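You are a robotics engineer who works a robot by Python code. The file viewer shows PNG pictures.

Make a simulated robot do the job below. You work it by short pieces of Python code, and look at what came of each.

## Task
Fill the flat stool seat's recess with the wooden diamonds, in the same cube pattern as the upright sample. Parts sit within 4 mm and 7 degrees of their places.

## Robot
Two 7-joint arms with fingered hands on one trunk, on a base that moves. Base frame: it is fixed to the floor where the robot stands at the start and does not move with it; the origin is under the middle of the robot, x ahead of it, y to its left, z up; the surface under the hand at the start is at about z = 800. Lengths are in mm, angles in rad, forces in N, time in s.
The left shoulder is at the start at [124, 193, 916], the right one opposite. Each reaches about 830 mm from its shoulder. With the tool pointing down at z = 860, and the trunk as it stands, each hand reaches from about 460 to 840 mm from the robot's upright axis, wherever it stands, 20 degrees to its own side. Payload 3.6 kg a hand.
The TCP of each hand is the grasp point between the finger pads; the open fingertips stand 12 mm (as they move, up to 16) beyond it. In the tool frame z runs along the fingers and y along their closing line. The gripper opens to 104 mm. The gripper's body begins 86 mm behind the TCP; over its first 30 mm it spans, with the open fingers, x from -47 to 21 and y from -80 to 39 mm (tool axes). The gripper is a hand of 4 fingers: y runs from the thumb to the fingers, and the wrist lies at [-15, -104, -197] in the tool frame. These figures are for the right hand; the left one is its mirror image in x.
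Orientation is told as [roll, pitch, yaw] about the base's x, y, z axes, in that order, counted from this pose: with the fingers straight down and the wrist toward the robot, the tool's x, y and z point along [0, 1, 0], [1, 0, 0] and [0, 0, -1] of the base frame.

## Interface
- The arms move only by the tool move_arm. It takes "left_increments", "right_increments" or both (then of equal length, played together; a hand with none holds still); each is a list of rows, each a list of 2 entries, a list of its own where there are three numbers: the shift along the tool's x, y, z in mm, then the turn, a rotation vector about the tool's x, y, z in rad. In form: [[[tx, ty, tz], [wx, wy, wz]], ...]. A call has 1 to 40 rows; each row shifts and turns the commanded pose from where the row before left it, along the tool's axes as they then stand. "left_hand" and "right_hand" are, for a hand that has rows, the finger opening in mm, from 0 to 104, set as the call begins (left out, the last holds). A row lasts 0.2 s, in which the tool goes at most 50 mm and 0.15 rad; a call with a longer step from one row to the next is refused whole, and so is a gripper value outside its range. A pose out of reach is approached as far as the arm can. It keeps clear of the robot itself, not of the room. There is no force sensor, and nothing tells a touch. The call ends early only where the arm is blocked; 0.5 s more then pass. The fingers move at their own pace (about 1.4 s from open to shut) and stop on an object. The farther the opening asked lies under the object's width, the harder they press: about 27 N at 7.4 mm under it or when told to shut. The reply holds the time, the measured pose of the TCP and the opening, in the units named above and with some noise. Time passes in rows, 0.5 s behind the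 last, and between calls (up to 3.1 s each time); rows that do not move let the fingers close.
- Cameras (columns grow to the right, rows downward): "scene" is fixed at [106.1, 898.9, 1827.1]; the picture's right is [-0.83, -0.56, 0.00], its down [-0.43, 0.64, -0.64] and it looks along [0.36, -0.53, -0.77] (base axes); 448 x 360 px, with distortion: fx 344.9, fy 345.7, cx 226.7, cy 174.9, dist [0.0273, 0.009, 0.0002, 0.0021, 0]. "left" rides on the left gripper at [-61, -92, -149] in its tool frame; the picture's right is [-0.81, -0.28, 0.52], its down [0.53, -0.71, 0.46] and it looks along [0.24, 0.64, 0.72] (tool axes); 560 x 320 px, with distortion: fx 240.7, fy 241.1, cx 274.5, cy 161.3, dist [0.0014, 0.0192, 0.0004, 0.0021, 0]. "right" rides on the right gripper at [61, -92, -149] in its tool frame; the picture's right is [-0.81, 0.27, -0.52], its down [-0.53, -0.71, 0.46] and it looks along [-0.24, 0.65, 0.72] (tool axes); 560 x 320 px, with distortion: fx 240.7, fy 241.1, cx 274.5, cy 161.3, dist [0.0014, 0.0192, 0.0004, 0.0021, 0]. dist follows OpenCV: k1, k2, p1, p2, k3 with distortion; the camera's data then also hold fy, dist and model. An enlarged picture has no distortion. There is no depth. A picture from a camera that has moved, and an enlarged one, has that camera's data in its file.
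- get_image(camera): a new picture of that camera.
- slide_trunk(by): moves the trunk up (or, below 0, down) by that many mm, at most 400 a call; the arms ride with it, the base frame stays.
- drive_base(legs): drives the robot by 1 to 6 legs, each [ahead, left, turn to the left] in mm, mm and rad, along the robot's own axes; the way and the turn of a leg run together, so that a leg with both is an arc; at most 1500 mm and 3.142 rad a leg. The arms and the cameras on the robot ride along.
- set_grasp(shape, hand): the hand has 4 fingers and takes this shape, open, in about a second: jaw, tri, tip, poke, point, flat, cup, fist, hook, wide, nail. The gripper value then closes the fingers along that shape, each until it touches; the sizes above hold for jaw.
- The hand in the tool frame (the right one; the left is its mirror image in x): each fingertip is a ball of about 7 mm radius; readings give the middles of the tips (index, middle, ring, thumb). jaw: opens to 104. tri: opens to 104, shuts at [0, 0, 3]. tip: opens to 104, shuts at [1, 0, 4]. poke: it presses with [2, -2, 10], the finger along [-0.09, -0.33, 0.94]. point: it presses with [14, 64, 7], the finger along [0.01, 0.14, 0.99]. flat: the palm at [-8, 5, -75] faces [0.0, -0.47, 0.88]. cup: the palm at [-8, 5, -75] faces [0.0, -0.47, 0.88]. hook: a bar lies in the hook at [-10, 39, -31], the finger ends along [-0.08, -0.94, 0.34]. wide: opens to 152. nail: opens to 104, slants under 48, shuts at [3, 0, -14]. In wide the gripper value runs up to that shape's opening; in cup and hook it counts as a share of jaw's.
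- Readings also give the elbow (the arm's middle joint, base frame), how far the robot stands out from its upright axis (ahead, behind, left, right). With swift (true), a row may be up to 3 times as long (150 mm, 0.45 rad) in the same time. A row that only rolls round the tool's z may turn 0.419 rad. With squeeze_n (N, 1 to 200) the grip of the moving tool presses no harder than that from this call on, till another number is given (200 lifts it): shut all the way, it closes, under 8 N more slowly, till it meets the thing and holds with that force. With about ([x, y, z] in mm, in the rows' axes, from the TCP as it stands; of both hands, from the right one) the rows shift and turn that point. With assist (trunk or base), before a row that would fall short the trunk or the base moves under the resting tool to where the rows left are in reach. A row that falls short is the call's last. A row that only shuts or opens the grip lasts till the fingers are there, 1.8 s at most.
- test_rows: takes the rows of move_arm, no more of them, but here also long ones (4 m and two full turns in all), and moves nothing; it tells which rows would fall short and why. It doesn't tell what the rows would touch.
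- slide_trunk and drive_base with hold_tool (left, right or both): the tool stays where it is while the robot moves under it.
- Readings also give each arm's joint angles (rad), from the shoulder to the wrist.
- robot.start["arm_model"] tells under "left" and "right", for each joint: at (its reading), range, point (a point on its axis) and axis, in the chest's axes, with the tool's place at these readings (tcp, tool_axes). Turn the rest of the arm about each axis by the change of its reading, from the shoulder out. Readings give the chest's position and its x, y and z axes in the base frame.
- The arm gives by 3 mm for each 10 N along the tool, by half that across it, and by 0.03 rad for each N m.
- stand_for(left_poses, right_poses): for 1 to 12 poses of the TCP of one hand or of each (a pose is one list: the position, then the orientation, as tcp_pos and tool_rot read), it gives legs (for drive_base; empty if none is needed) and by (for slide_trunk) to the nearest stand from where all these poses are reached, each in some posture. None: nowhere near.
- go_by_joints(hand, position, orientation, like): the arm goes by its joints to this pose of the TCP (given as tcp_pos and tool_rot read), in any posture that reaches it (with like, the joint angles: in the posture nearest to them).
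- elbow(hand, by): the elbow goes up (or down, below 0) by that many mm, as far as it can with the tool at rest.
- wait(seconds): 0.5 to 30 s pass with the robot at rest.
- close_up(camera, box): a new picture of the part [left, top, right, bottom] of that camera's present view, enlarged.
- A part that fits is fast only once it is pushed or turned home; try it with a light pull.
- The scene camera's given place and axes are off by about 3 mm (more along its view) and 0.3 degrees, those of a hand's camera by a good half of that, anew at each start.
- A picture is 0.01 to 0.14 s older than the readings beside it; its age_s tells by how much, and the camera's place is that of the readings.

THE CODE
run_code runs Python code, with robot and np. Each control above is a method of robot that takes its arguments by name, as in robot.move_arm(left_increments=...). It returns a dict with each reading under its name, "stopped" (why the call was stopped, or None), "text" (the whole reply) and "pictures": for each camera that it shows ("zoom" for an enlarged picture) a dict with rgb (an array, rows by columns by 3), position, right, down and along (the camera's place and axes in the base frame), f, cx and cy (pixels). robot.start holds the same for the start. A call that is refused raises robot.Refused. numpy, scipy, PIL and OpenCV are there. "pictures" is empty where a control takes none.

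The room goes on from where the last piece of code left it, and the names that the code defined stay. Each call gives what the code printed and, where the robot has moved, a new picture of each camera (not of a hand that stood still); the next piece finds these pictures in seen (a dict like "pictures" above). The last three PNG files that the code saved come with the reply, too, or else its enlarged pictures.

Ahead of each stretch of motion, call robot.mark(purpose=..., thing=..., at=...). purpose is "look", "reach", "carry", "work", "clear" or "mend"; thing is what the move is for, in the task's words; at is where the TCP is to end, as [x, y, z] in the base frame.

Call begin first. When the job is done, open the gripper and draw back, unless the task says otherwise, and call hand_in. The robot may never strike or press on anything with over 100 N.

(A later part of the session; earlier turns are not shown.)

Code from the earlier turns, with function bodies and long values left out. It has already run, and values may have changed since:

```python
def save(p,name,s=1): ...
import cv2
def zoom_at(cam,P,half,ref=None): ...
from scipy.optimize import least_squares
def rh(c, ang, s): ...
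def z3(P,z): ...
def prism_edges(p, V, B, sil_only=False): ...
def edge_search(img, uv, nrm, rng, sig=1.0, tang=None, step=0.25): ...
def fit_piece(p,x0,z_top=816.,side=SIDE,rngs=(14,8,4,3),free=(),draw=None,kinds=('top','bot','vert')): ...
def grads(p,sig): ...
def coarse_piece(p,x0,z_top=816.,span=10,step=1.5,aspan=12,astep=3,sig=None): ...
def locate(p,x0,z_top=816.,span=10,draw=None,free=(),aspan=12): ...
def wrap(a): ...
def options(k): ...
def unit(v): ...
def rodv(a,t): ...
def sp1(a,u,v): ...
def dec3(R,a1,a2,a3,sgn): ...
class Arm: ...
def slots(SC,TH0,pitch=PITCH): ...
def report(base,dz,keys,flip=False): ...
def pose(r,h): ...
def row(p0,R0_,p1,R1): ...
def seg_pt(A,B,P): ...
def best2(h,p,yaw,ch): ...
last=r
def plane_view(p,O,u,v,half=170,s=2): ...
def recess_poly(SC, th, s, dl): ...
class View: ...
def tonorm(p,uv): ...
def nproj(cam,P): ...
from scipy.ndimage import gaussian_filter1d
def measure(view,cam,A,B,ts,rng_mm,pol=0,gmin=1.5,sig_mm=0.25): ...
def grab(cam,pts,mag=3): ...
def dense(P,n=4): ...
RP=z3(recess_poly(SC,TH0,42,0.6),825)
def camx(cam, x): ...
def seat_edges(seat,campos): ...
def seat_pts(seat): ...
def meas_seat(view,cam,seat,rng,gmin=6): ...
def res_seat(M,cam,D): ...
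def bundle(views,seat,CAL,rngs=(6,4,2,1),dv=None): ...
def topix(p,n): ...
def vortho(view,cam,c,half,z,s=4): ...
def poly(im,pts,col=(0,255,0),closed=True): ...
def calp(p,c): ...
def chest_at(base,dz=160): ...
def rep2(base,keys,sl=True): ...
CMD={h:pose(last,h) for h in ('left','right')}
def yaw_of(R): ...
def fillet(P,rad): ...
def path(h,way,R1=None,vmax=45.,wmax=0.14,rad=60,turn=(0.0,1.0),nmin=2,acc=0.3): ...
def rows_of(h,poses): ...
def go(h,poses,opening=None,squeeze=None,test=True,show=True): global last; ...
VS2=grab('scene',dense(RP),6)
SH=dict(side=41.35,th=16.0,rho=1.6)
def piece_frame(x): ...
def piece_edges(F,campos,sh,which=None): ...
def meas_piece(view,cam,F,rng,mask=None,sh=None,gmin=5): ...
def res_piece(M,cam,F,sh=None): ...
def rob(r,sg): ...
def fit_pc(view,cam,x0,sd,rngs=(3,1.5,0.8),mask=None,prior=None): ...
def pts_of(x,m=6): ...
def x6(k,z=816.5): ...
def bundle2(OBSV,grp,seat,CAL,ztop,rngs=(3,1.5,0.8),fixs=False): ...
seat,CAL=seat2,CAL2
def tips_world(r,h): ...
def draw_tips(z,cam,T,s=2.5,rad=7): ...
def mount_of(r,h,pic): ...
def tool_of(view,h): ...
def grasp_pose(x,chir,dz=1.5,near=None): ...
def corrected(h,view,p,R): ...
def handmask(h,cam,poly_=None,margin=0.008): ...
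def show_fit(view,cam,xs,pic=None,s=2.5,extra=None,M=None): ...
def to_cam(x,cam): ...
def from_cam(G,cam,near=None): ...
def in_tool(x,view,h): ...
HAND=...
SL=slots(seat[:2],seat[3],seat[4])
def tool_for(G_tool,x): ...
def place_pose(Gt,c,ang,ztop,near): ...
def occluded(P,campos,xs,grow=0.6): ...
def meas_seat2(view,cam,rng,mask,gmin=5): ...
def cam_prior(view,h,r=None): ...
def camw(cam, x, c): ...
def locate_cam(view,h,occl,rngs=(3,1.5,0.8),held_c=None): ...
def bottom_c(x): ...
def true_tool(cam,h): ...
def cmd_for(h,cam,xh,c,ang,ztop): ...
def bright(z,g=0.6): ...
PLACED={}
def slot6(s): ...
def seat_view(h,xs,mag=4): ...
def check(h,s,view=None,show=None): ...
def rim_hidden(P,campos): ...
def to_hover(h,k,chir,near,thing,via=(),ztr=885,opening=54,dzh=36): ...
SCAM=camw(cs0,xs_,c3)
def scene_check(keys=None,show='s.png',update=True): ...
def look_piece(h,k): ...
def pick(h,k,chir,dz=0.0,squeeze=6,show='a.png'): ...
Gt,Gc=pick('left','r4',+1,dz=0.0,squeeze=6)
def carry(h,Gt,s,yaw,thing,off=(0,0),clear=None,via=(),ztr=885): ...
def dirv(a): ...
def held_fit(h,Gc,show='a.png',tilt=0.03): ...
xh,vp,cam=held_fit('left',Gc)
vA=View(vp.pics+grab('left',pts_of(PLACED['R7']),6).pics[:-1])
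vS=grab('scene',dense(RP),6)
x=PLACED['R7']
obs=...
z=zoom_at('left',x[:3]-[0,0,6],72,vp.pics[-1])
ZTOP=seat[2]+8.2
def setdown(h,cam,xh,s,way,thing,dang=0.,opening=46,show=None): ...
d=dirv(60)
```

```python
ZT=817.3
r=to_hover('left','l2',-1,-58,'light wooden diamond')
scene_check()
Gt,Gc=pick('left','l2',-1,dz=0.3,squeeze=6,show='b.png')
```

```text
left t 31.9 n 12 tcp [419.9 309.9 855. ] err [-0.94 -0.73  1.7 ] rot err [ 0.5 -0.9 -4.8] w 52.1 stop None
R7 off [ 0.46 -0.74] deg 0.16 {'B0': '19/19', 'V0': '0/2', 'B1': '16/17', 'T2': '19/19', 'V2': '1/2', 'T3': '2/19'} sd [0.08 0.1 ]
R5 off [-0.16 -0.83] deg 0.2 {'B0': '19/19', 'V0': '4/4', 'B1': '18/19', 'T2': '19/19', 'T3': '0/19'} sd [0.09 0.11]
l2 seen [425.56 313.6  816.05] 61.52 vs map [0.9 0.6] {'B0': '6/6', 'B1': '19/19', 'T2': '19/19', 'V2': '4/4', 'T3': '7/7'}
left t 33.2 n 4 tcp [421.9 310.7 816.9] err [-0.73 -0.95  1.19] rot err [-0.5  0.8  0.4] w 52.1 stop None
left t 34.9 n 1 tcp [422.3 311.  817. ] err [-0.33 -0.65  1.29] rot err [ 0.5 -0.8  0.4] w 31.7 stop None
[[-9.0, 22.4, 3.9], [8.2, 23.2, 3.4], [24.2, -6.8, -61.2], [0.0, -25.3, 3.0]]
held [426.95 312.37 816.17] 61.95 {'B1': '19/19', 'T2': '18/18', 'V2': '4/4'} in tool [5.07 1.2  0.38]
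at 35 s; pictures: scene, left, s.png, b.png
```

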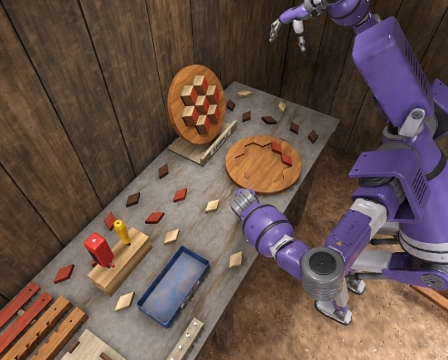

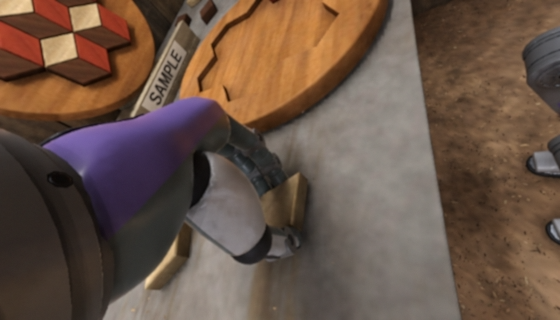

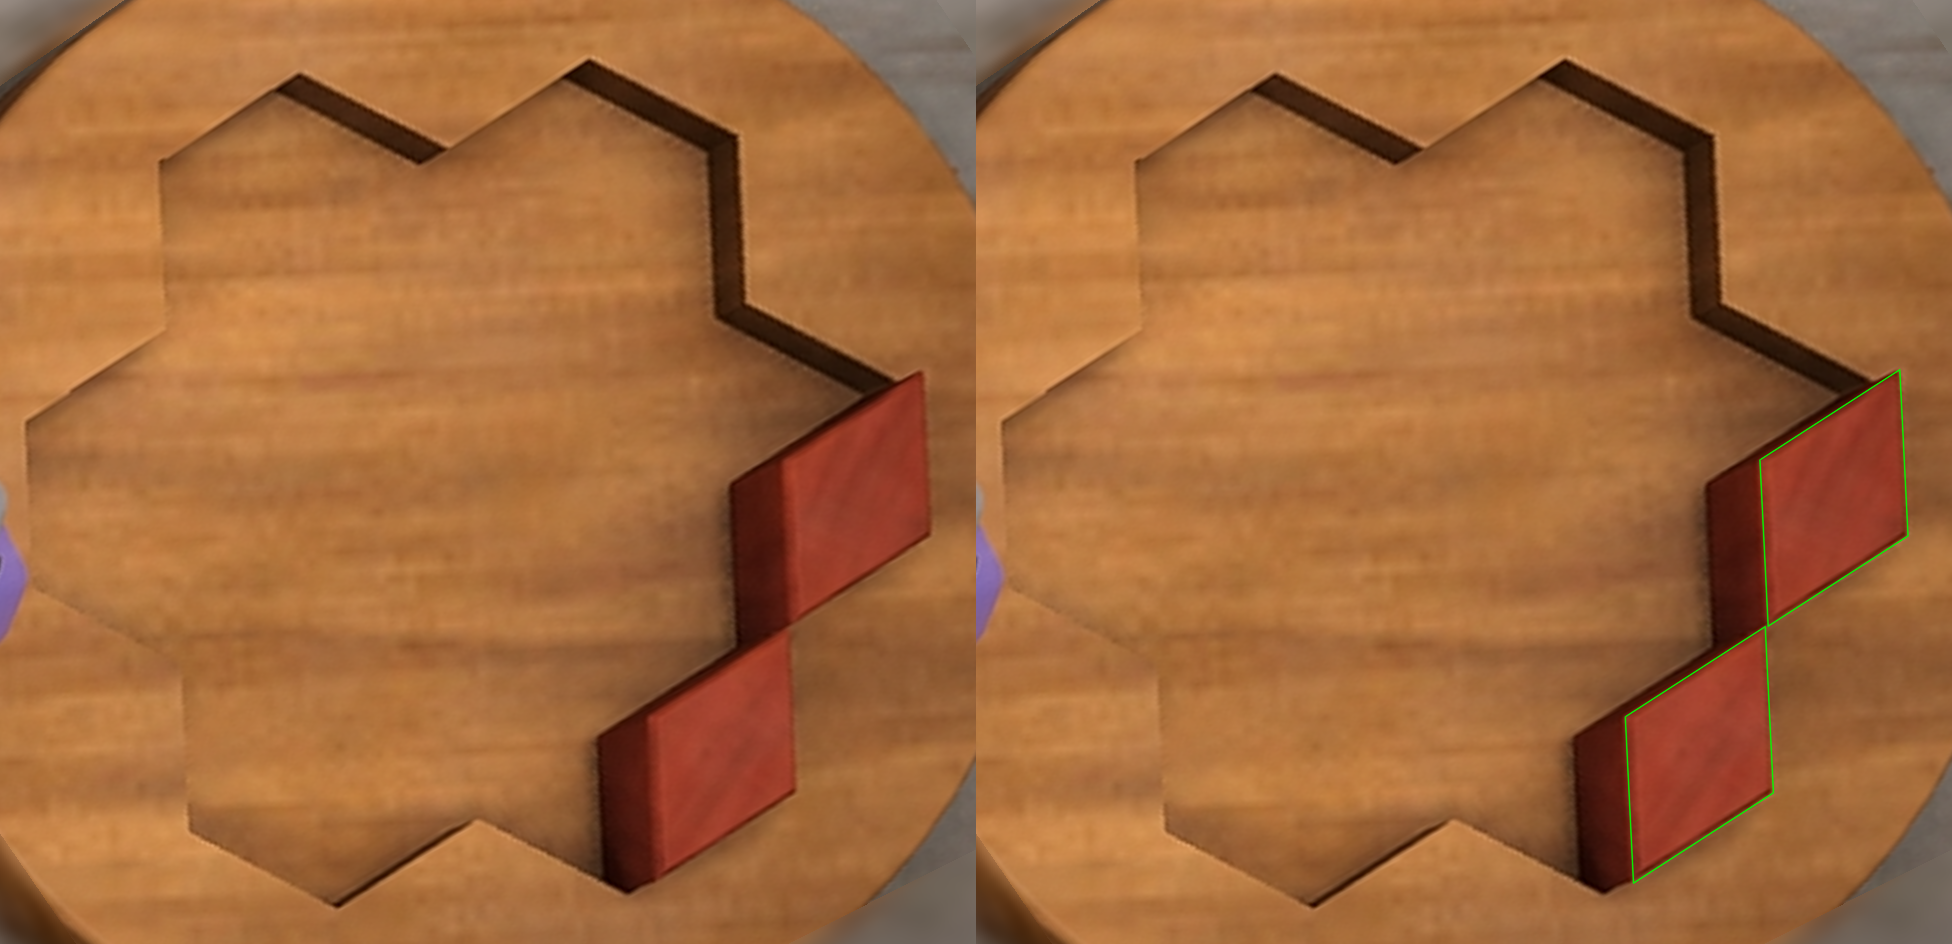

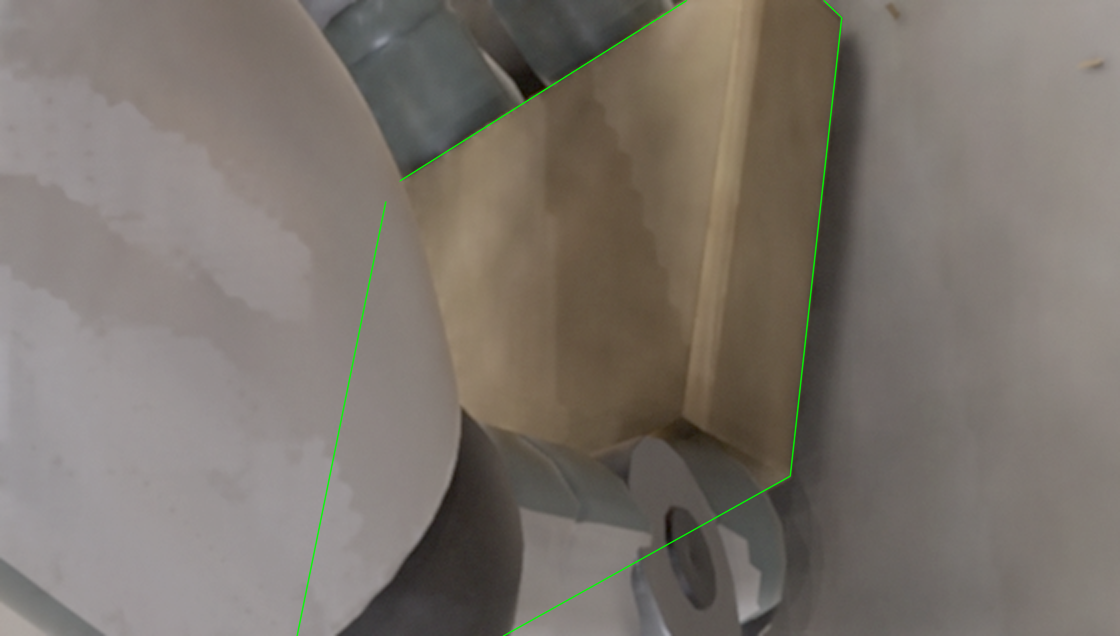

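```python
carry('left',Gt,'L5',-28,'light wooden diamond',off=3*dirv(90),clear=ZTOP+SH['th']+3)
xh,vp,cam=held_fit('left',Gc)
print('offset now',bottom_c(xh)[:2]-SL['L5'][:2],np.degrees(wrap(2*(xh[3]-SL['L5'][2]))/2))
```

```text
left t 37.7 n 12 tcp [517.7   7.5 855.4] err [0.44 0.08 2.09] rot err [ 0.9 -0.5 -6.6] w 31.7 stop None
[[-9.0, 22.4, 3.9], [8.7, 22.3, 4.5], [24.9, -5.3, -64.5], [0.0, -25.3, 3.0]] [1.834, 0.583, -1.288, 2.018, 0.866, -1.36, 0.892]
cam corr [ 1.42  0.21 -0.01] [ 0.5 -1.4 -0.7] sd [0.7  0.55 0.66] n 58 inl 57 ['T0', 'F0', 'T1', 'F1', 'T14', 'T17']
held [521.79  11.83 853.81] 92.25 slip [-0.22  0.53  0.04] [-0.07 -0.29  1.  ] {'B1': '17/18', 'T2': '18/18', 'V2': '4/4'} sd [0.43 0.27 0.55]
offset now [0.688 3.391] -0.39248481882145086
at 38 s; pictures: scene, left, a.png
```

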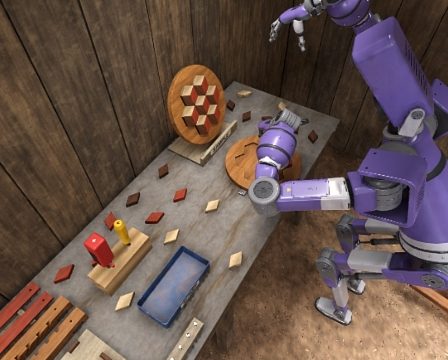

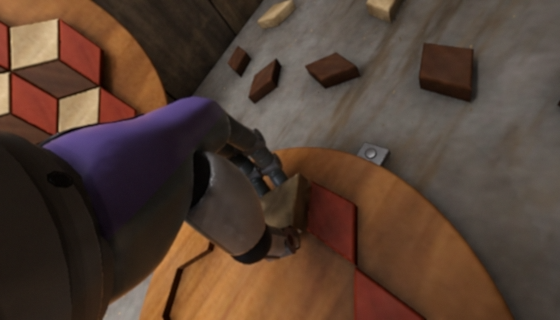

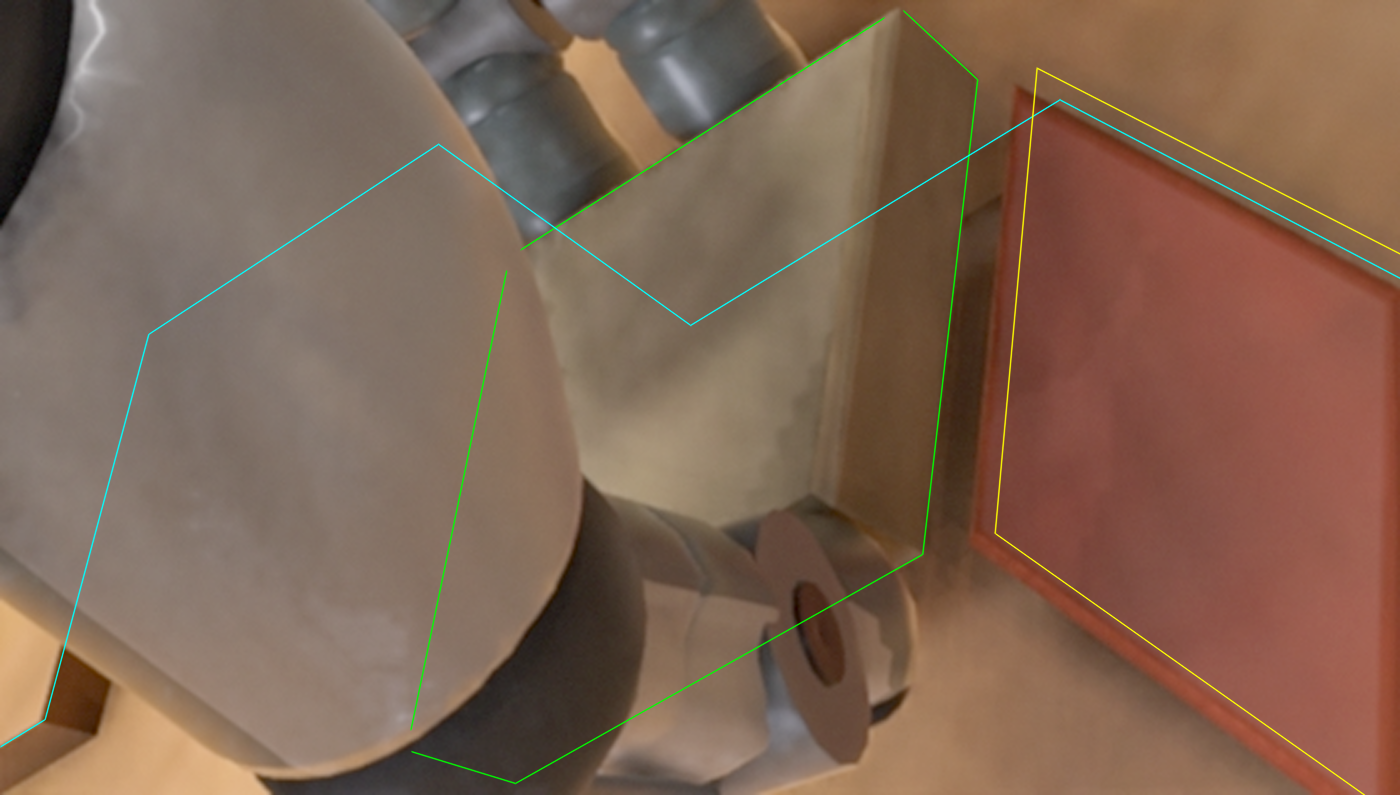

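```python
def ref_meas(view,h,cam,rng,held_c,skip=(),hp=None):
    hm=handmask(h,cam,HAND if hp is None else hp,0.015); held=[from_cam(held_c,cam)] if held_c is not None else []
    allx=list(PLACED.values())+held
    Ms=meas_seat2(view,cam,rng,lambda P:hm(P)&~occluded(P,cam[0],held,rng+0.5)&~occluded(P,cam[0],PLACED.values(),1.2))
    Mp={}
    for s,x in PLACED.items():
        if s in skip: continue
        oth=[q for k,q in PLACED.items() if k!=s]
        def mask(P):
            return hm(P)&((P-cam[0])@cam[1][:,2]>30)&~occluded(P,cam[0],held,rng+0.5)&~occluded(P,cam[0],oth,0.0)&~rim_hidden(P,cam[0])
        M=[m for m in meas_piece(view,cam,piece_frame(x),rng,mask) if m[0][0]!='V']
        if M: Mp[s]=M
    return Ms,Mp
def locate_cam(view,h,held_c=None,rngs=(4,2.5,1.3,0.8),skip=(),hp=None,verbose=True):
    cam0=cam_prior(view,h); c=tool_of(view,h)[0]; x=np.zeros(6); D=seat_pts(seat); Fs={s:piece_frame(q) for s,q in PLACED.items()}
    for rng in rngs:
        Ms,Mp=ref_meas(view,h,camw(cam0,x,c),rng,held_c,skip,hp)
        def res(cam): return np.concatenate([res_seat(Ms,cam,D)]+[res_piece(M,cam,Fs[s]) for s,M in Mp.items()])
        f=lambda y:np.r_[rob(res(camw(cam0,y,c)),max(0.2,rng/5))*0.6,y/np.r_[1.5,1.5,1.0,.003,.003,.005]]
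        s=least_squares(f,x,x_scale=[1,1,1,.005,.005,.005]); x=s.x
    cam=camw(cam0,x,c); r=res(cam); sd=np.sqrt(np.diag(np.linalg.inv(s.jac.T@s.jac)))
    print('cam corr',x[:3].round(2),(x[3:]*1000).round(1),'sd',sd[:3].round(2),'n',len(r),'inl',(np.abs(r)<.35).sum())
    if verbose:
        print('  ',' '.join('%s%d:%.1f'%(m[0],m[1],np.median(res_seat([m],cam,D))) for m in Ms),'|',' '.join('%s.%s%d:%.1f'%(s,*m[0],np.median(res_piece([m],cam,Fs[s]))) for s,M in Mp.items() for m in M))
    return cam
VIEWLOG=[]
def held_fit(h,Gc,show='a.png',tilt=0.02):
    cam0=cam_prior(View([robot.get_image(camera=h)['pictures'][h]]),h); xh=from_cam(Gc,cam0)
    v=seat_view(h,[xh]); cam=locate_cam(v,h,held_c=Gc); xh=from_cam(Gc,cam)
    VIEWLOG.append((h,pose(last,h),tool_of(v,h),CMD[h],cam))
    x,info,sd,M=fit_pc(v,cam,xh,[1.5,1.5,.4,.03,tilt,tilt],rngs=(2,1.0,0.6),mask=handmask(h,cam))
    print('held',x[:3].round(2),np.degrees(x[3]).round(2),'slip',(x-xh)[:3].round(2),np.degrees((x-xh)[3:]).round(2),info,'sd',sd[:3].round(2))
    z=zoom_at(h,x[:3]-[0,0,12],90,v.pics[-1]); z['rgb']=bright(z)
    save(show_fit(v,cam,[x],z,2.5,extra=[(seat_pts(seat)['T'],(0,255,255))]+[(z3(rh(q[:2],q[3],SH['side']),ZTOP-1.2),(255,255,0)) for q in PLACED.values()]),show)
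    return x,v,cam
PLACED['R7'][:2]=SL['R7'][:2]+[0.55,-0.55]; PLACED['R5'][:2]=SL['R5'][:2]+[-0.05,-0.6]
xh,vp,cam=held_fit('left',Gc)
print('offset now',bottom_c(xh)[:2]-SL['L5'][:2],np.degrees(wrap(2*(xh[3]-SL['L5'][2]))/2))
```

```text
cam corr [-0.62 -1.74  1.54] [ 4.7 -2.6  1.8] sd [0.2  0.08 0.36] n 131 inl 131
   T0:0.1 F0:-0.1 T1:0.0 F1:-0.2 T2:-0.1 F2:-0.3 T17:-0.0 | R7.T0:-0.0 R5.T0:0.1 R5.T1:0.0 R5.T3:0.0
held [519.73   9.9  855.36] 92.38 slip [-0.23  0.54  0.02] [-0.08 -0.35  0.81] {'B1': '17/18', 'T2': '18/18', 'V2': '4/4'} sd [0.31 0.21 0.39]
offset now [-1.305  1.508] -0.26598516470406797
at 38 s; pictures: a.png
```

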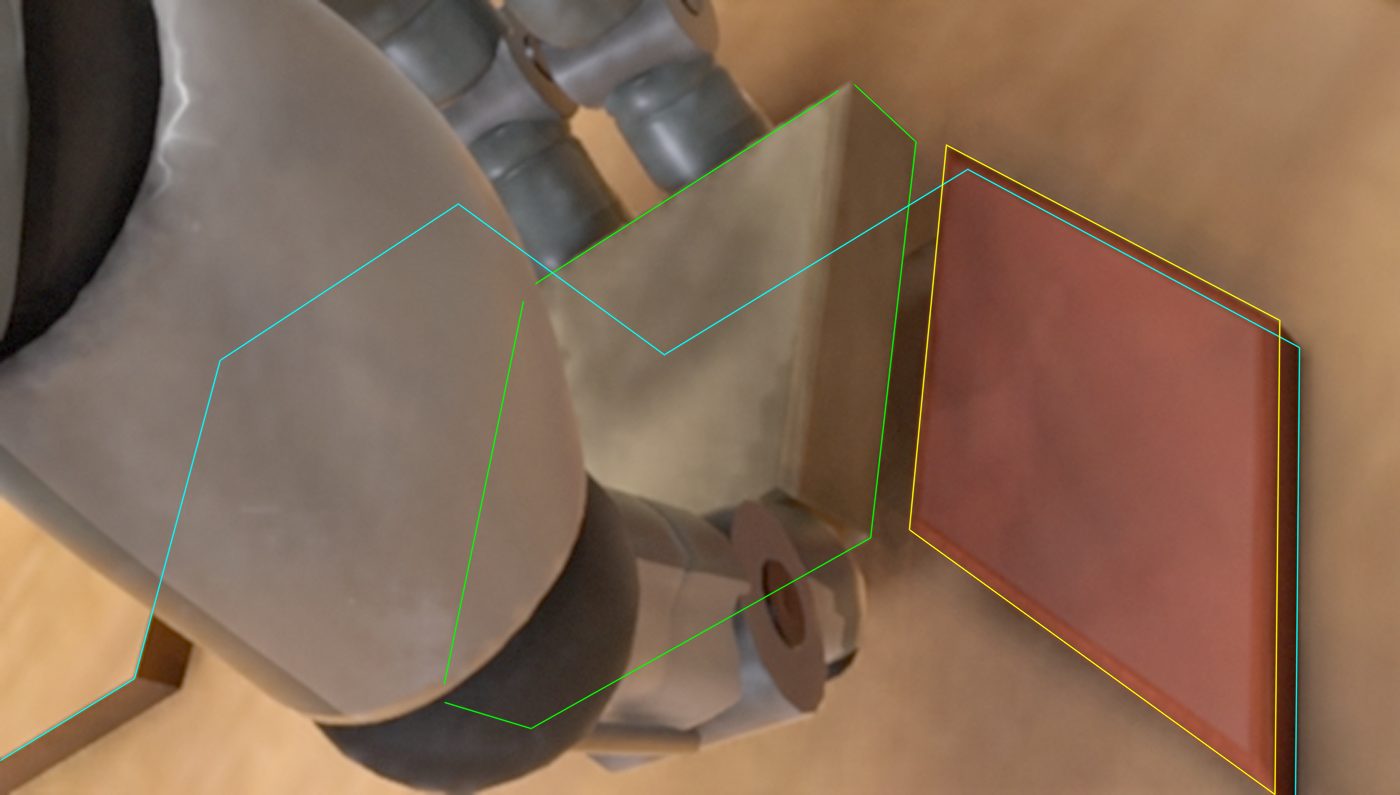

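```python
def check(h,s,view=None,show=None):
    x0=slot6(s); v=view or seat_view(h,[x0]); others=[x for k,x in PLACED.items() if k!=s]; hp=HAND+[0.02*(1),0.01]
    cam=locate_cam(v,h,skip=(s,),hp=hp,verbose=False); hm=handmask(h,cam,hp,0.01)
    def mask(P): return hm(P)&~occluded(P,cam[0],others,0.3)&~rim_hidden(P,cam[0])
    x,info,sd,M=fit_pc(v,cam,x0,[2,2,.15,.05,.002,.002],mask=mask,rngs=(2.5,1.2,0.7))
    print(s,'off',(x-x0)[:3].round(2),'deg',np.degrees(x[3]-x0[3]).round(2),info,'sd',sd[:2].round(2))
    if show: 
        z=zoom_at(h,x0[:3],80,v.pics[-1]); z['rgb']=bright(z); save(show_fit(v,cam,[x],z,2,extra=[(seat_pts(seat)['T'],(0,255,255))]),show)
    return x
d=dirv(90)
setdown('left',cam,xh,'L5',[(2.8*d,18),(2.8*d,11),(2.4*d,5.5),(0.0*d,4.2),(-2.0*d,3.8)],'light wooden diamond')
PLACED['L5']=check('left','L5',show='a.png')
```

```text
left t 38.9 n 5 tcp [519.    4.7 836.4] err [0.32 0.8  0.91] rot err [ 2.7 -1.4  0.8] w 31.1 stop None
[[-9.0, 22.4, 3.9], [8.7, 22.3, 4.5], [24.9, -5.3, -64.5], [0.0, -25.3, 3.0]]
left t 40.4 n 1 tcp [518.9   3.8 836.6] err [ 0.22 -0.1   1.11] rot err [-1.4 -2.7 -0.2] w 48.8 stop None
cam corr [-0.65 -1.19  0.97] [ 3.8 -3.8  1.7] sd [0.25 0.08 0.37] n 124 inl 124
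L5 off [0. 0. 0.] deg 0.0 {} sd [2. 2.]
at 40 s; pictures: scene, left, b.png, a.png
```

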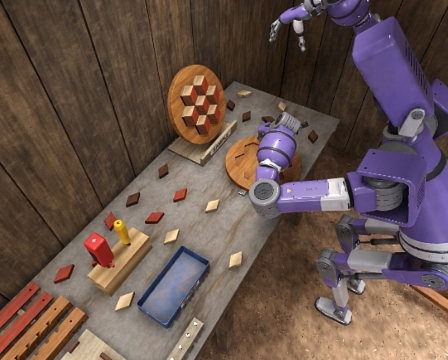

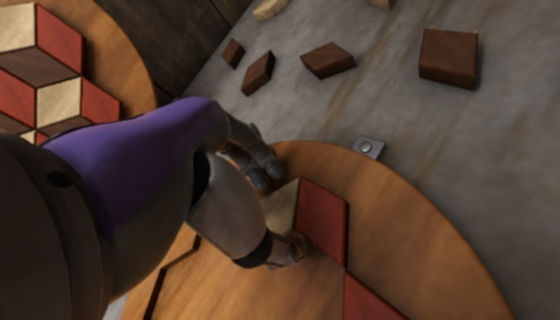

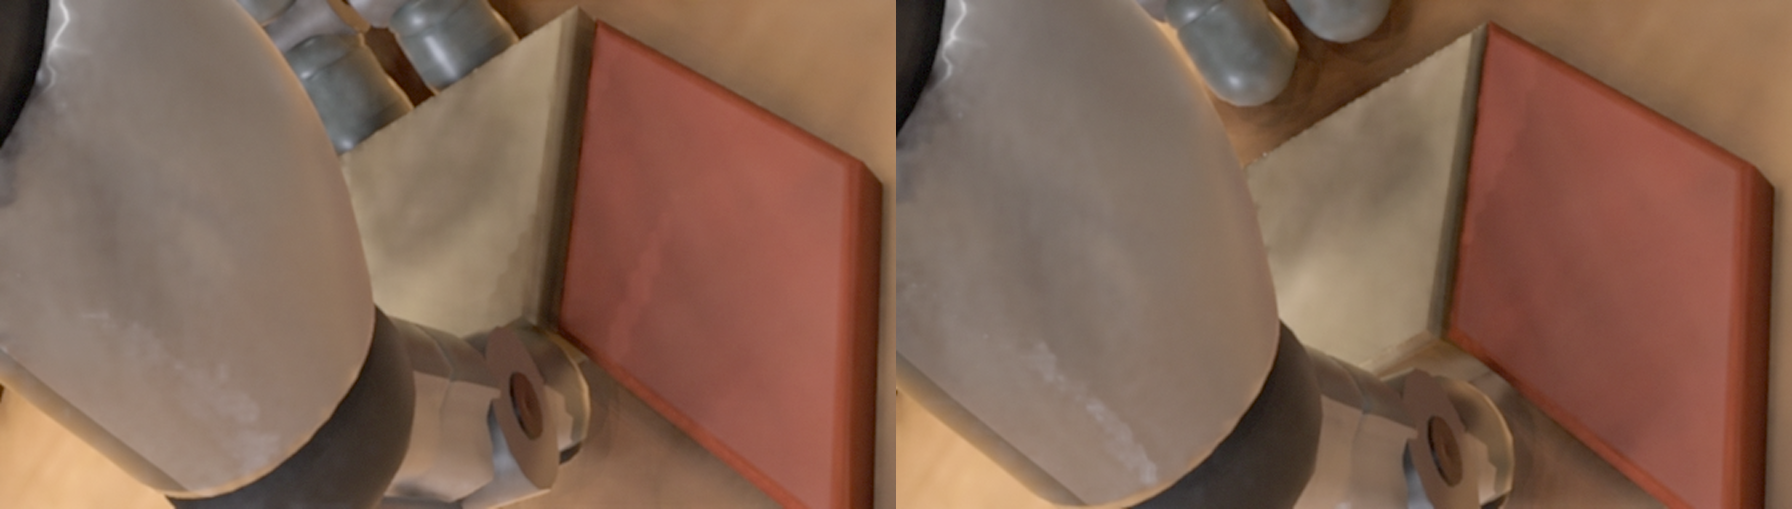

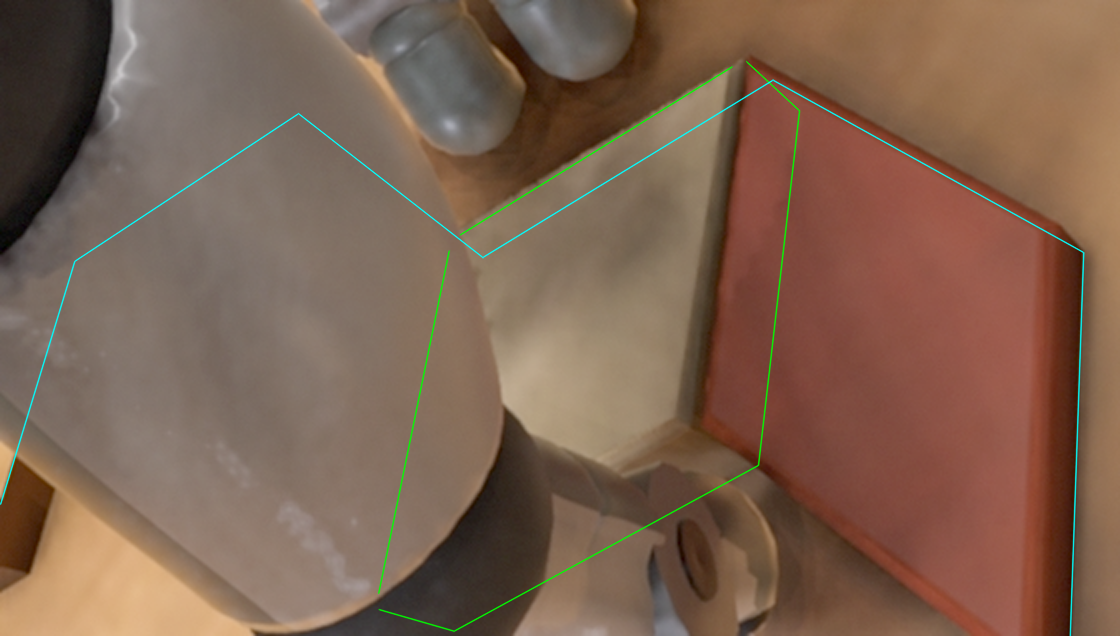

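```python
PLACED['L5'][:2]=SL['L5'][:2]+[0,-0.8]
r=to_hover('left','r2',+1,5,'red wooden diamond')
def scene_check(keys=None,show='s.png',update=True):
    v=grab('scene',dense(RP),6); out={}
    for s in (keys or list(PLACED)):
        others=[x for k,x in PLACED.items() if k!=s]; x0=slot6(s)
        mask=lambda P:~occluded(P,SCAM[0],others,0.0)&~rim_hidden(P,SCAM[0])
        x,info,sd,M=fit_pc(v,SCAM,PLACED.get(s,x0),[2,2,.05,.05,.001,.001],mask=mask,rngs=(1.6,1.2),prior=x0); out[s]=x
        print(s,'off',(x-x0)[:2].round(2),'deg',np.degrees(x[3]-x0[3]).round(2),' '.join('%s%d:%.2f(%d)'%(*m[0],np.median(res_piece([m],SCAM,piece_frame(x))),len(m[1])) for m in M if m[0][0]!='V'),'sd',sd[:2].round(2))
    if update: PLACED.update(out)
    if show:
        im,px=vortho(v,SCAM,seat[:2],(112,118),ZTOP-0.6,4)
        for s,x in PLACED.items():
            for q in px(rh(x[:2],x[3],SH['side'])): cv2.circle(im,tuple((q*16).astype(int)),16,(0,255,0),-1,cv2.LINE_AA,4)
        save(im,show)
    return out
scene_check()
Gt,Gc=pick('left','r2',+1,dz=0.5,squeeze=6,show='b.png')
```

```text
left t 44.3 n 17 tcp [678.7 509.9 854. ] err [ 0.44 -0.99  0.7 ] rot err [-2.8 -2.3 -0.4] w 54.2 stop None
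R7 off [ 0.47 -0.76] deg 0.14 B0:0.09(19) B1:0.06(17) T2:0.10(19) T3:0.33(19) sd [0.08 0.1 ]
R5 off [-0.36 -1.02] deg -0.46 B0:1.00(2) B1:0.22(19) T2:0.04(19) T3:0.20(19) sd [0.12 0.1 ]
L5 off [ 0.43 -0.  ] deg -0.28 B0:1.02(18) T1:0.02(19) T2:0.09(19) B3:0.03(19) sd [0.08 0.13]
r2 seen [678.35 507.29 817.7 ] 65.41 vs map [-0.4  0.9] {'T0': '15/15', 'B1': '19/19', 'V1': '0/1', 'T2': '19/19', 'V2': '4/4', 'T3': '19/19'}
left t 45.3 n 3 tcp [677.6 512.3 818.6] err [-0.35 -0.56  0.81] rot err [-2.8 -2.3  4.9] w 54.2 stop None
left t 47.0 n 1 tcp [677.6 512.4 818.8] err [-0.35 -0.46  1.01] rot err [-2.8 -2.3  4.9] w 30.6 stop None
[[-8.4, 22.3, 4.2], [7.9, 22.6, 4.0], [25.3, -6.6, -59.9], [0.1, -25.6, 2.8]]
held [677.38 506.99 818.57] 65.63 {'B1': '15/15', 'T2': '19/19', 'V2': '4/4', 'T3': '13/13'} in tool [-5.01 -0.68 -0.32]
at 47 s; pictures: scene, left, s.png, b.png
```

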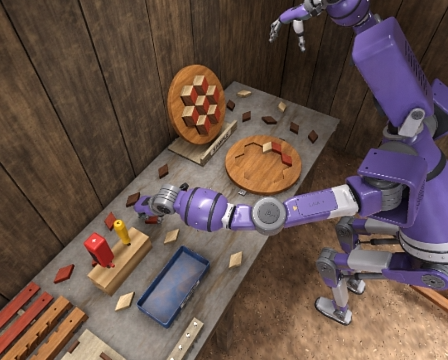

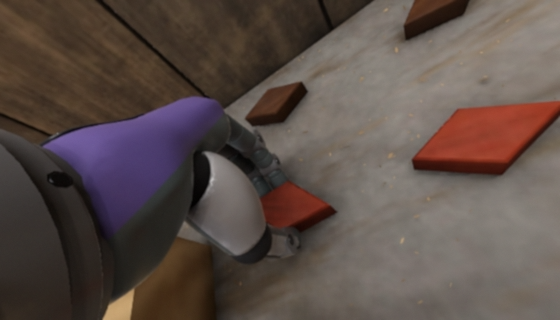

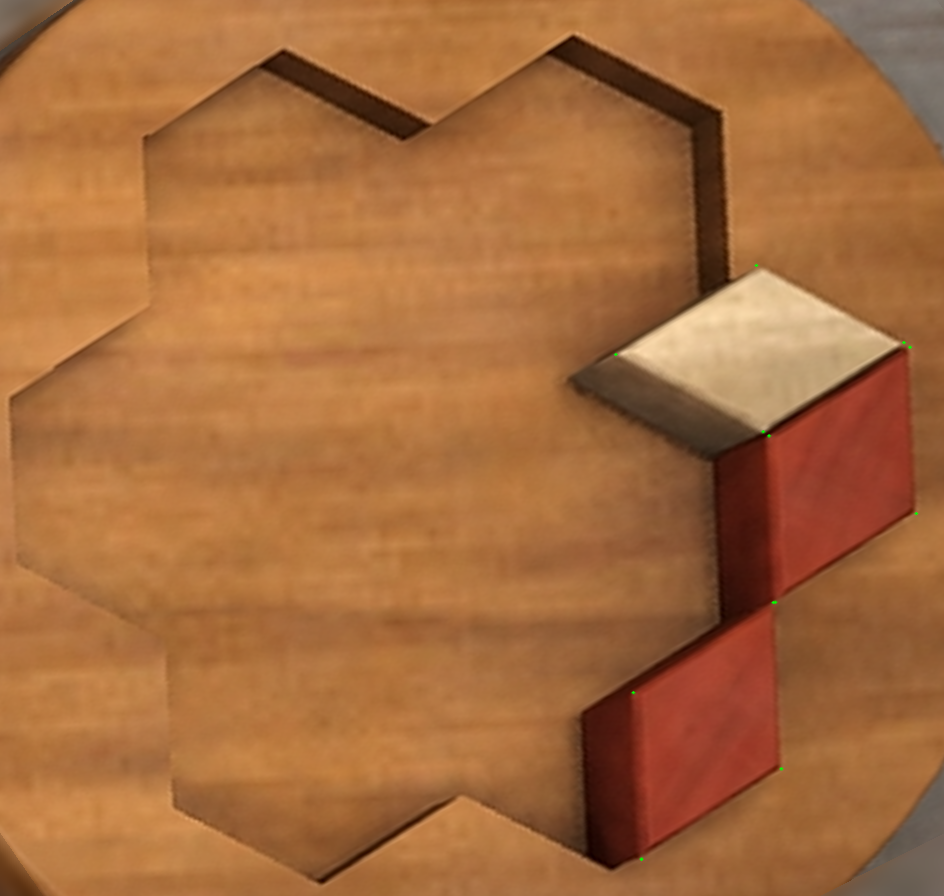

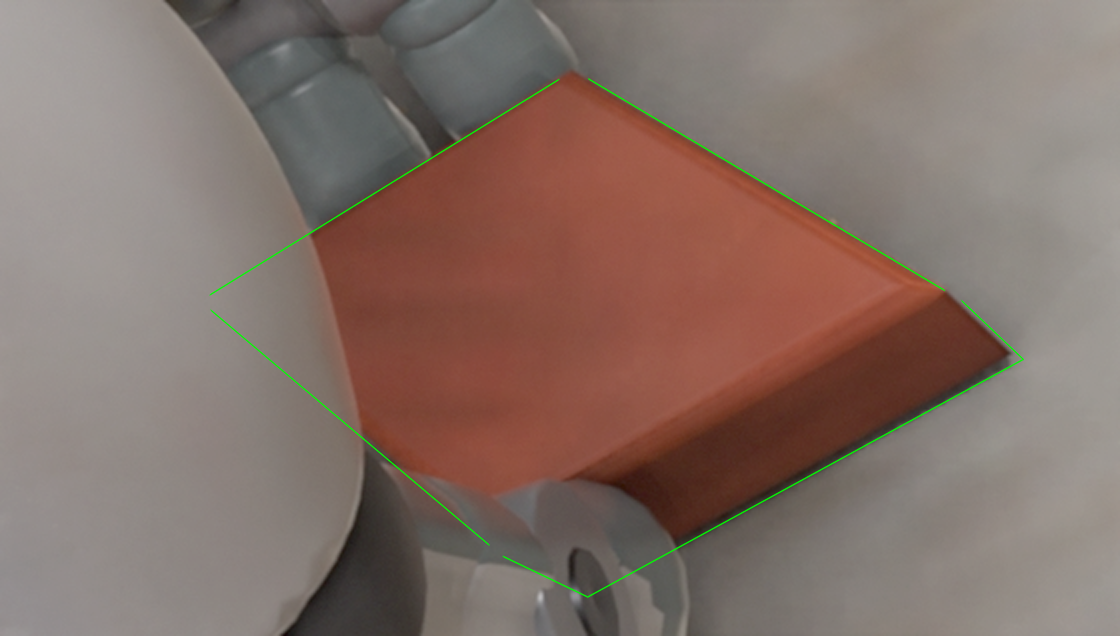

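```python
def measure(view,cam,A,B,ts,rng_mm,pol=0,gmin=1.5,sig_mm=0.25):
    P=A+ts[:,None]*(B-A); n0=nproj(cam,P); n1=nproj(cam,P+0.5*unit(B-A)); depth=np.linalg.norm(P-cam[0],axis=1)
    done=np.zeros(len(ts),bool); out=np.full((len(ts),2),np.nan); G=np.zeros(len(ts))
    for p in view.pics:
        H,W=p['img'].shape[:2]; uv=topix(p,n0); sc_=p['f']/np.median(depth); rng=max(2.0,rng_mm*sc_)
        m=~done&(uv[:,0]>rng+2)&(uv[:,0]<W-3-rng)&(uv[:,1]>rng+2)&(uv[:,1]<H-3-rng)
        if not m.any(): continue
        tg=unit(topix(p,n1[m])-uv[m]); nr=np.c_[tg[:,1],-tg[:,0]]; sig=max(0.9,sig_mm*sc_); step=0.25
        t=np.arange(-rng-3*sig,rng+3*sig+.01,step); L=max(2,0.8*sc_); offs=np.linspace(-L,L,9)
        pts=uv[m][:,None,None,:]+offs[None,:,None,None]*tg[:,None,None,:]+t[None,None,:,None]*nr[:,None,None,:]
        pts=pts.astype(np.float32).reshape(-1,len(t),2)
        prof=cv2.remap(p['img'],pts[...,0],pts[...,1],cv2.INTER_CUBIC,borderMode=cv2.BORDER_REPLICATE).reshape(m.sum(),len(offs),len(t),3).mean(1)
        g=gaussian_filter1d(prof,sig/step,axis=1,order=1)/step*sig*2.5
        if pol==0:
            u=unit(gaussian_filter1d(prof,sig/step,axis=1)+3); gi=(g*u).sum(-1); gc=np.linalg.norm(g-gi[...,None]*u,axis=-1)
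            g=np.sqrt((0.45*gi)**2+(2.0*gc)**2)
        else: g=np.clip(pol*g.sum(-1)/np.sqrt(3),0,None)
        w=np.exp(-0.5*(t/(rng*1.0))**2)*(np.abs(t)<=rng); pk=(g>=np.roll(g,1,1))&(g>=np.roll(g,-1,1)); k=np.clip((g*w*pk).argmax(1),1,len(t)-2); i=np.arange(len(k))
        a,b,c=g[i,k-1],g[i,k],g[i,k+1]; o=t[k]+step*np.clip(0.5*(a-c)/np.minimum(a-2*b+c,-1e-9),-1,1)
        out[m]=tonorm(p,uv[m]+o[:,None]*nr); G[m]=b*(np.abs(t[k])<=rng); done|=m
    ok=G>gmin; tg=unit(n1-n0)
    return ts[ok],out[ok],np.c_[tg[:,1],-tg[:,0]][ok],G[ok],depth[ok]
def refit_held(h,Gc,show='b.png'):
    cam=cam_prior(View([robot.get_image(camera=h)['pictures'][h]]),h); x=from_cam(Gc,cam); vg=grab(h,pts_of(x),6); x[2]=ZT; x[4:]=0
    xg,info,sd,M=fit_pc(vg,cam,x,[2,2,.7,.1,.004,.004],rngs=(1.5,1.0,0.6),mask=handmask(h,cam))
    pt,Rt=true_tool(cam,h); o,Rp=piece_frame(xg); Gt=(Rt.T@(o-pt),Rt.T@Rp); print('held',xg[:3].round(2),np.degrees(xg[3]).round(2),info,'in tool',Gt[0].round(2))
    return Gt,to_cam(xg,cam)
Gt,Gc=refit_held('left',Gc)
scene_check(show=None)
v=grab('scene',dense(RP),6); M=meas_seat2(v,SCAM,1.5,lambda P:~occluded(P,SCAM[0],PLACED.values(),1.5)); print(' '.join('%s%d:%.2f'%(m[0],m[1],np.median(res_seat([m],SCAM,seat_pts(seat)))) for m in M))
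M=meas_seat2(VS2,SCAM,1.5,lambda P:~occluded(P,SCAM[0],PLACED.values(),1.5)); print(' '.join('%s%d:%.2f'%(m[0],m[1],np.median(res_seat([m],SCAM,seat_pts(seat)))) for m in M))
carry('left',Gt,'R2',-88,'red wooden diamond',off=1.8*dirv(60),clear=ZTOP+SH['th']+2)
xh,vp,cam=held_fit('left',Gc)
print('offset now',bottom_c(xh)[:2]-SL['R2'][:2],np.degrees(wrap(2*(xh[3]-SL['R2'][2]))/2))
```

```text
held [677.16 506.94 818.96] 65.68 {'B1': '15/15', 'T2': '19/19', 'V2': '0/4', 'T3': '12/12'} in tool [-5.04 -0.9  -0.71]
R7 off [ 0.66 -1.04] deg -0.33 B0:-0.00(19) B1:0.05(17) T2:-0.02(19) T3:0.02(19) sd [0.07 0.08]
R5 off [-0.02 -1.06] deg -0.05 B0:0.23(4) B1:0.06(19) T2:0.02(19) T3:0.08(19) sd [0.09 0.08]
L5 off [ 0.57 -0.82] deg -0.95 B0:-0.21(17) T1:-0.03(19) T2:-0.08(19) B3:0.07(14) sd [0.06 0.11]
T0:0.06 F0:-0.16 T1:-0.09 T2:-0.08 T3:0.15 T4:-0.01 T5:0.10 T6:0.01 T7:-0.01 T8:0.01 T9:-0.03 T15:0.14 F15:-0.12 T16:0.11 F16:-0.11 T17:0.01
T0:0.06 F0:-0.16 T1:-0.10 T2:-0.08 T3:0.15 T4:-0.02 T5:0.10 T6:0.02 T7:-0.01 T8:0.01 T9:-0.01 T15:0.15 F15:-0.12 T16:0.11 F16:-0.11 T17:0.01
left t 51.3 n 19 tcp [556.9  26.2 853.6] err [-0.56 -2.78  2.37] rot err [-2.1  2.9  3.1] w 29.7 stop None
[[-8.4, 22.3, 4.2], [7.9, 22.6, 4.0], [24.9, -4.5, -65.3], [0.1, -25.6, 2.8]] [1.829, 0.52, -1.145, 1.454, 1.66, -1.278, -0.7]
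cam corr [0.84 0.38 0.23] [-0.6  3.1 -0.3] sd [0.12 0.19 0.19] n 243 inl 223
   T0:0.4 F0:0.1 T9:-0.0 F9:-0.1 T17:0.2 F17:-0.0 | R7.B0:0.0 R7.B1:0.1 R7.T2:0.4 R7.T3:-0.0 R5.B1:0.1 R5.T2:-0.0 R5.T3:0.0 L5.B0:0.1 L5.T1:0.2 L5.T2:-0.0 L5.B3:-0.2
held [553.38  27.04 853.62] -27.68 slip [ 0.61 -0.79 -0.68] [-0.53  2.6   1.27] {'B1': '14/14', 'T2': '19/19', 'V2': '4/4', 'T3': '10/12'} sd [0.07 0.18 0.35]
offset now [ 1.435 -0.291] -0.31721375300871546
at 51 s; pictures: scene, left, a.png
```

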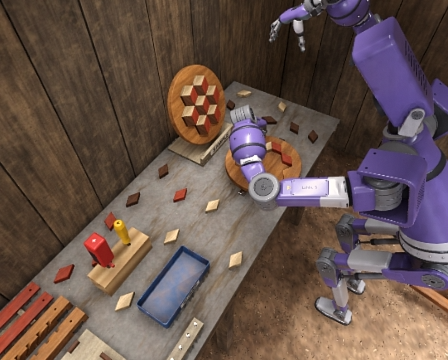

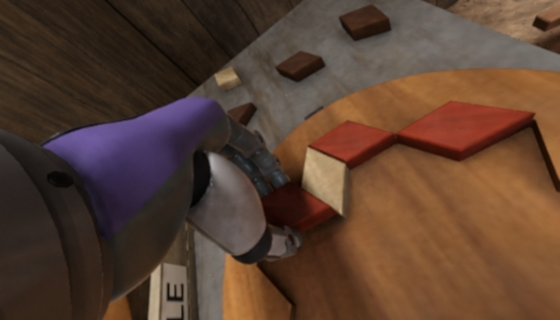

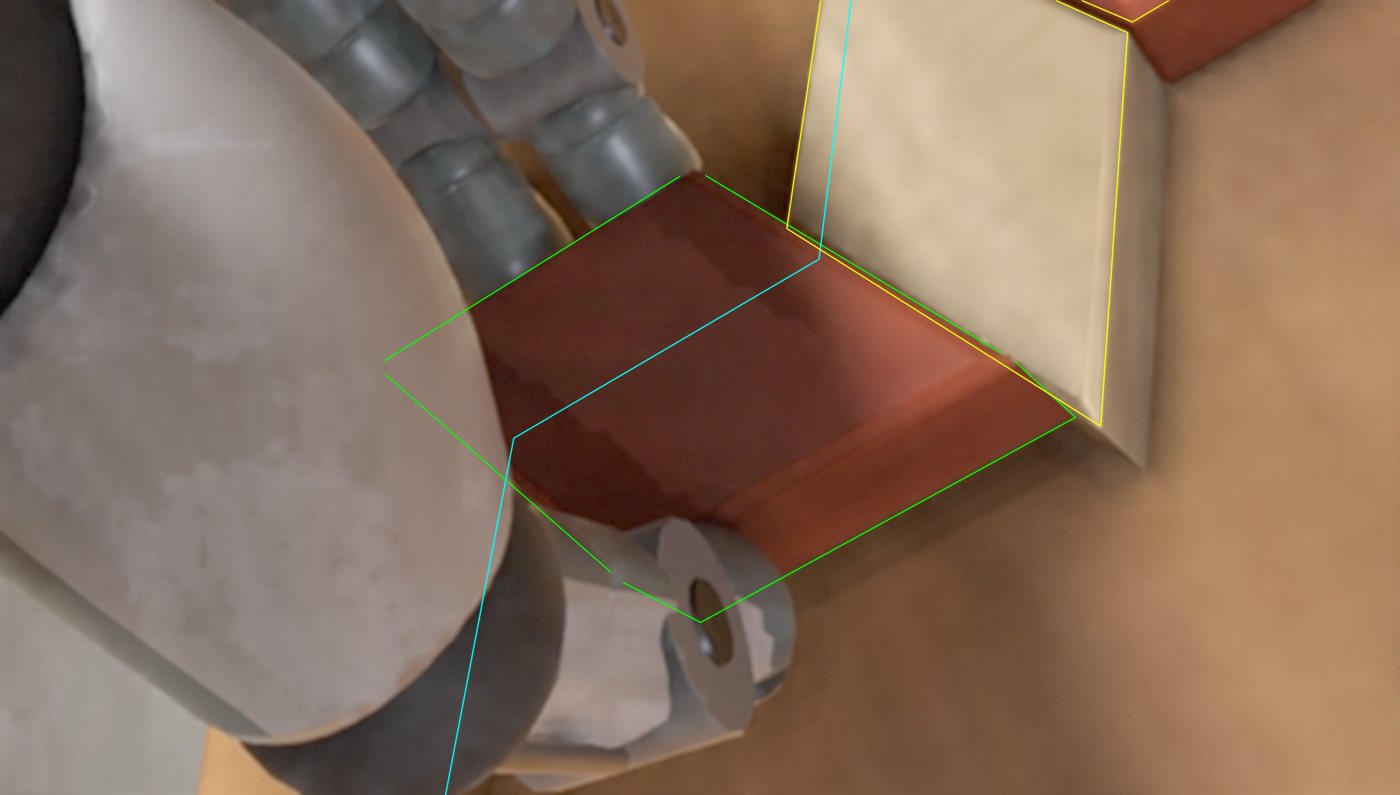

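```python
d=dirv(60)
setdown('left',cam,xh,'R2',[(1.8*d,17.5),(1.8*d,11),(1.6*d,5.5),(0.0*d,4.2),(-1.3*d,3.8)],'red wooden diamond')
PLACED['R2'][:2]=SL['R2'][:2]+[0.3,-0.9]
PLACED['R2']=check('left','R2',show='a.png')
print(last['left_joint angles'])
```

```text
left t 52.7 n 5 tcp [556.1  27.8 837. ] err [ 0.67 -0.35  1.87] rot err [-2.2  2.9 -2.4] w 29.6 stop None
[[-7.5, 21.1, 3.8], [9.3, 21.0, 3.2], [25.2, -4.0, -64.6], [0.1, -25.6, 2.8]]
left t 54.2 n 1 tcp [556.   27.5 836.5] err [ 0.57 -0.65  1.37] rot err [-4.1  2.8 -2.4] w 48.9 stop None
cam corr [ 0.34 -0.34  0.73] [ 0.6  3.5 -0.9] sd [0.11 0.2  0.18] n 227 inl 196
R2 off [-1.02  0.38 -0.  ] deg -2.03 {'B1': '13/13', 'V2': '3/3'} sd [0.17 0.13]
[1.796, 0.522, -1.148, 1.452, 1.644, -1.255, -0.716]
at 54 s; pictures: scene, left, b.png, a.png
```

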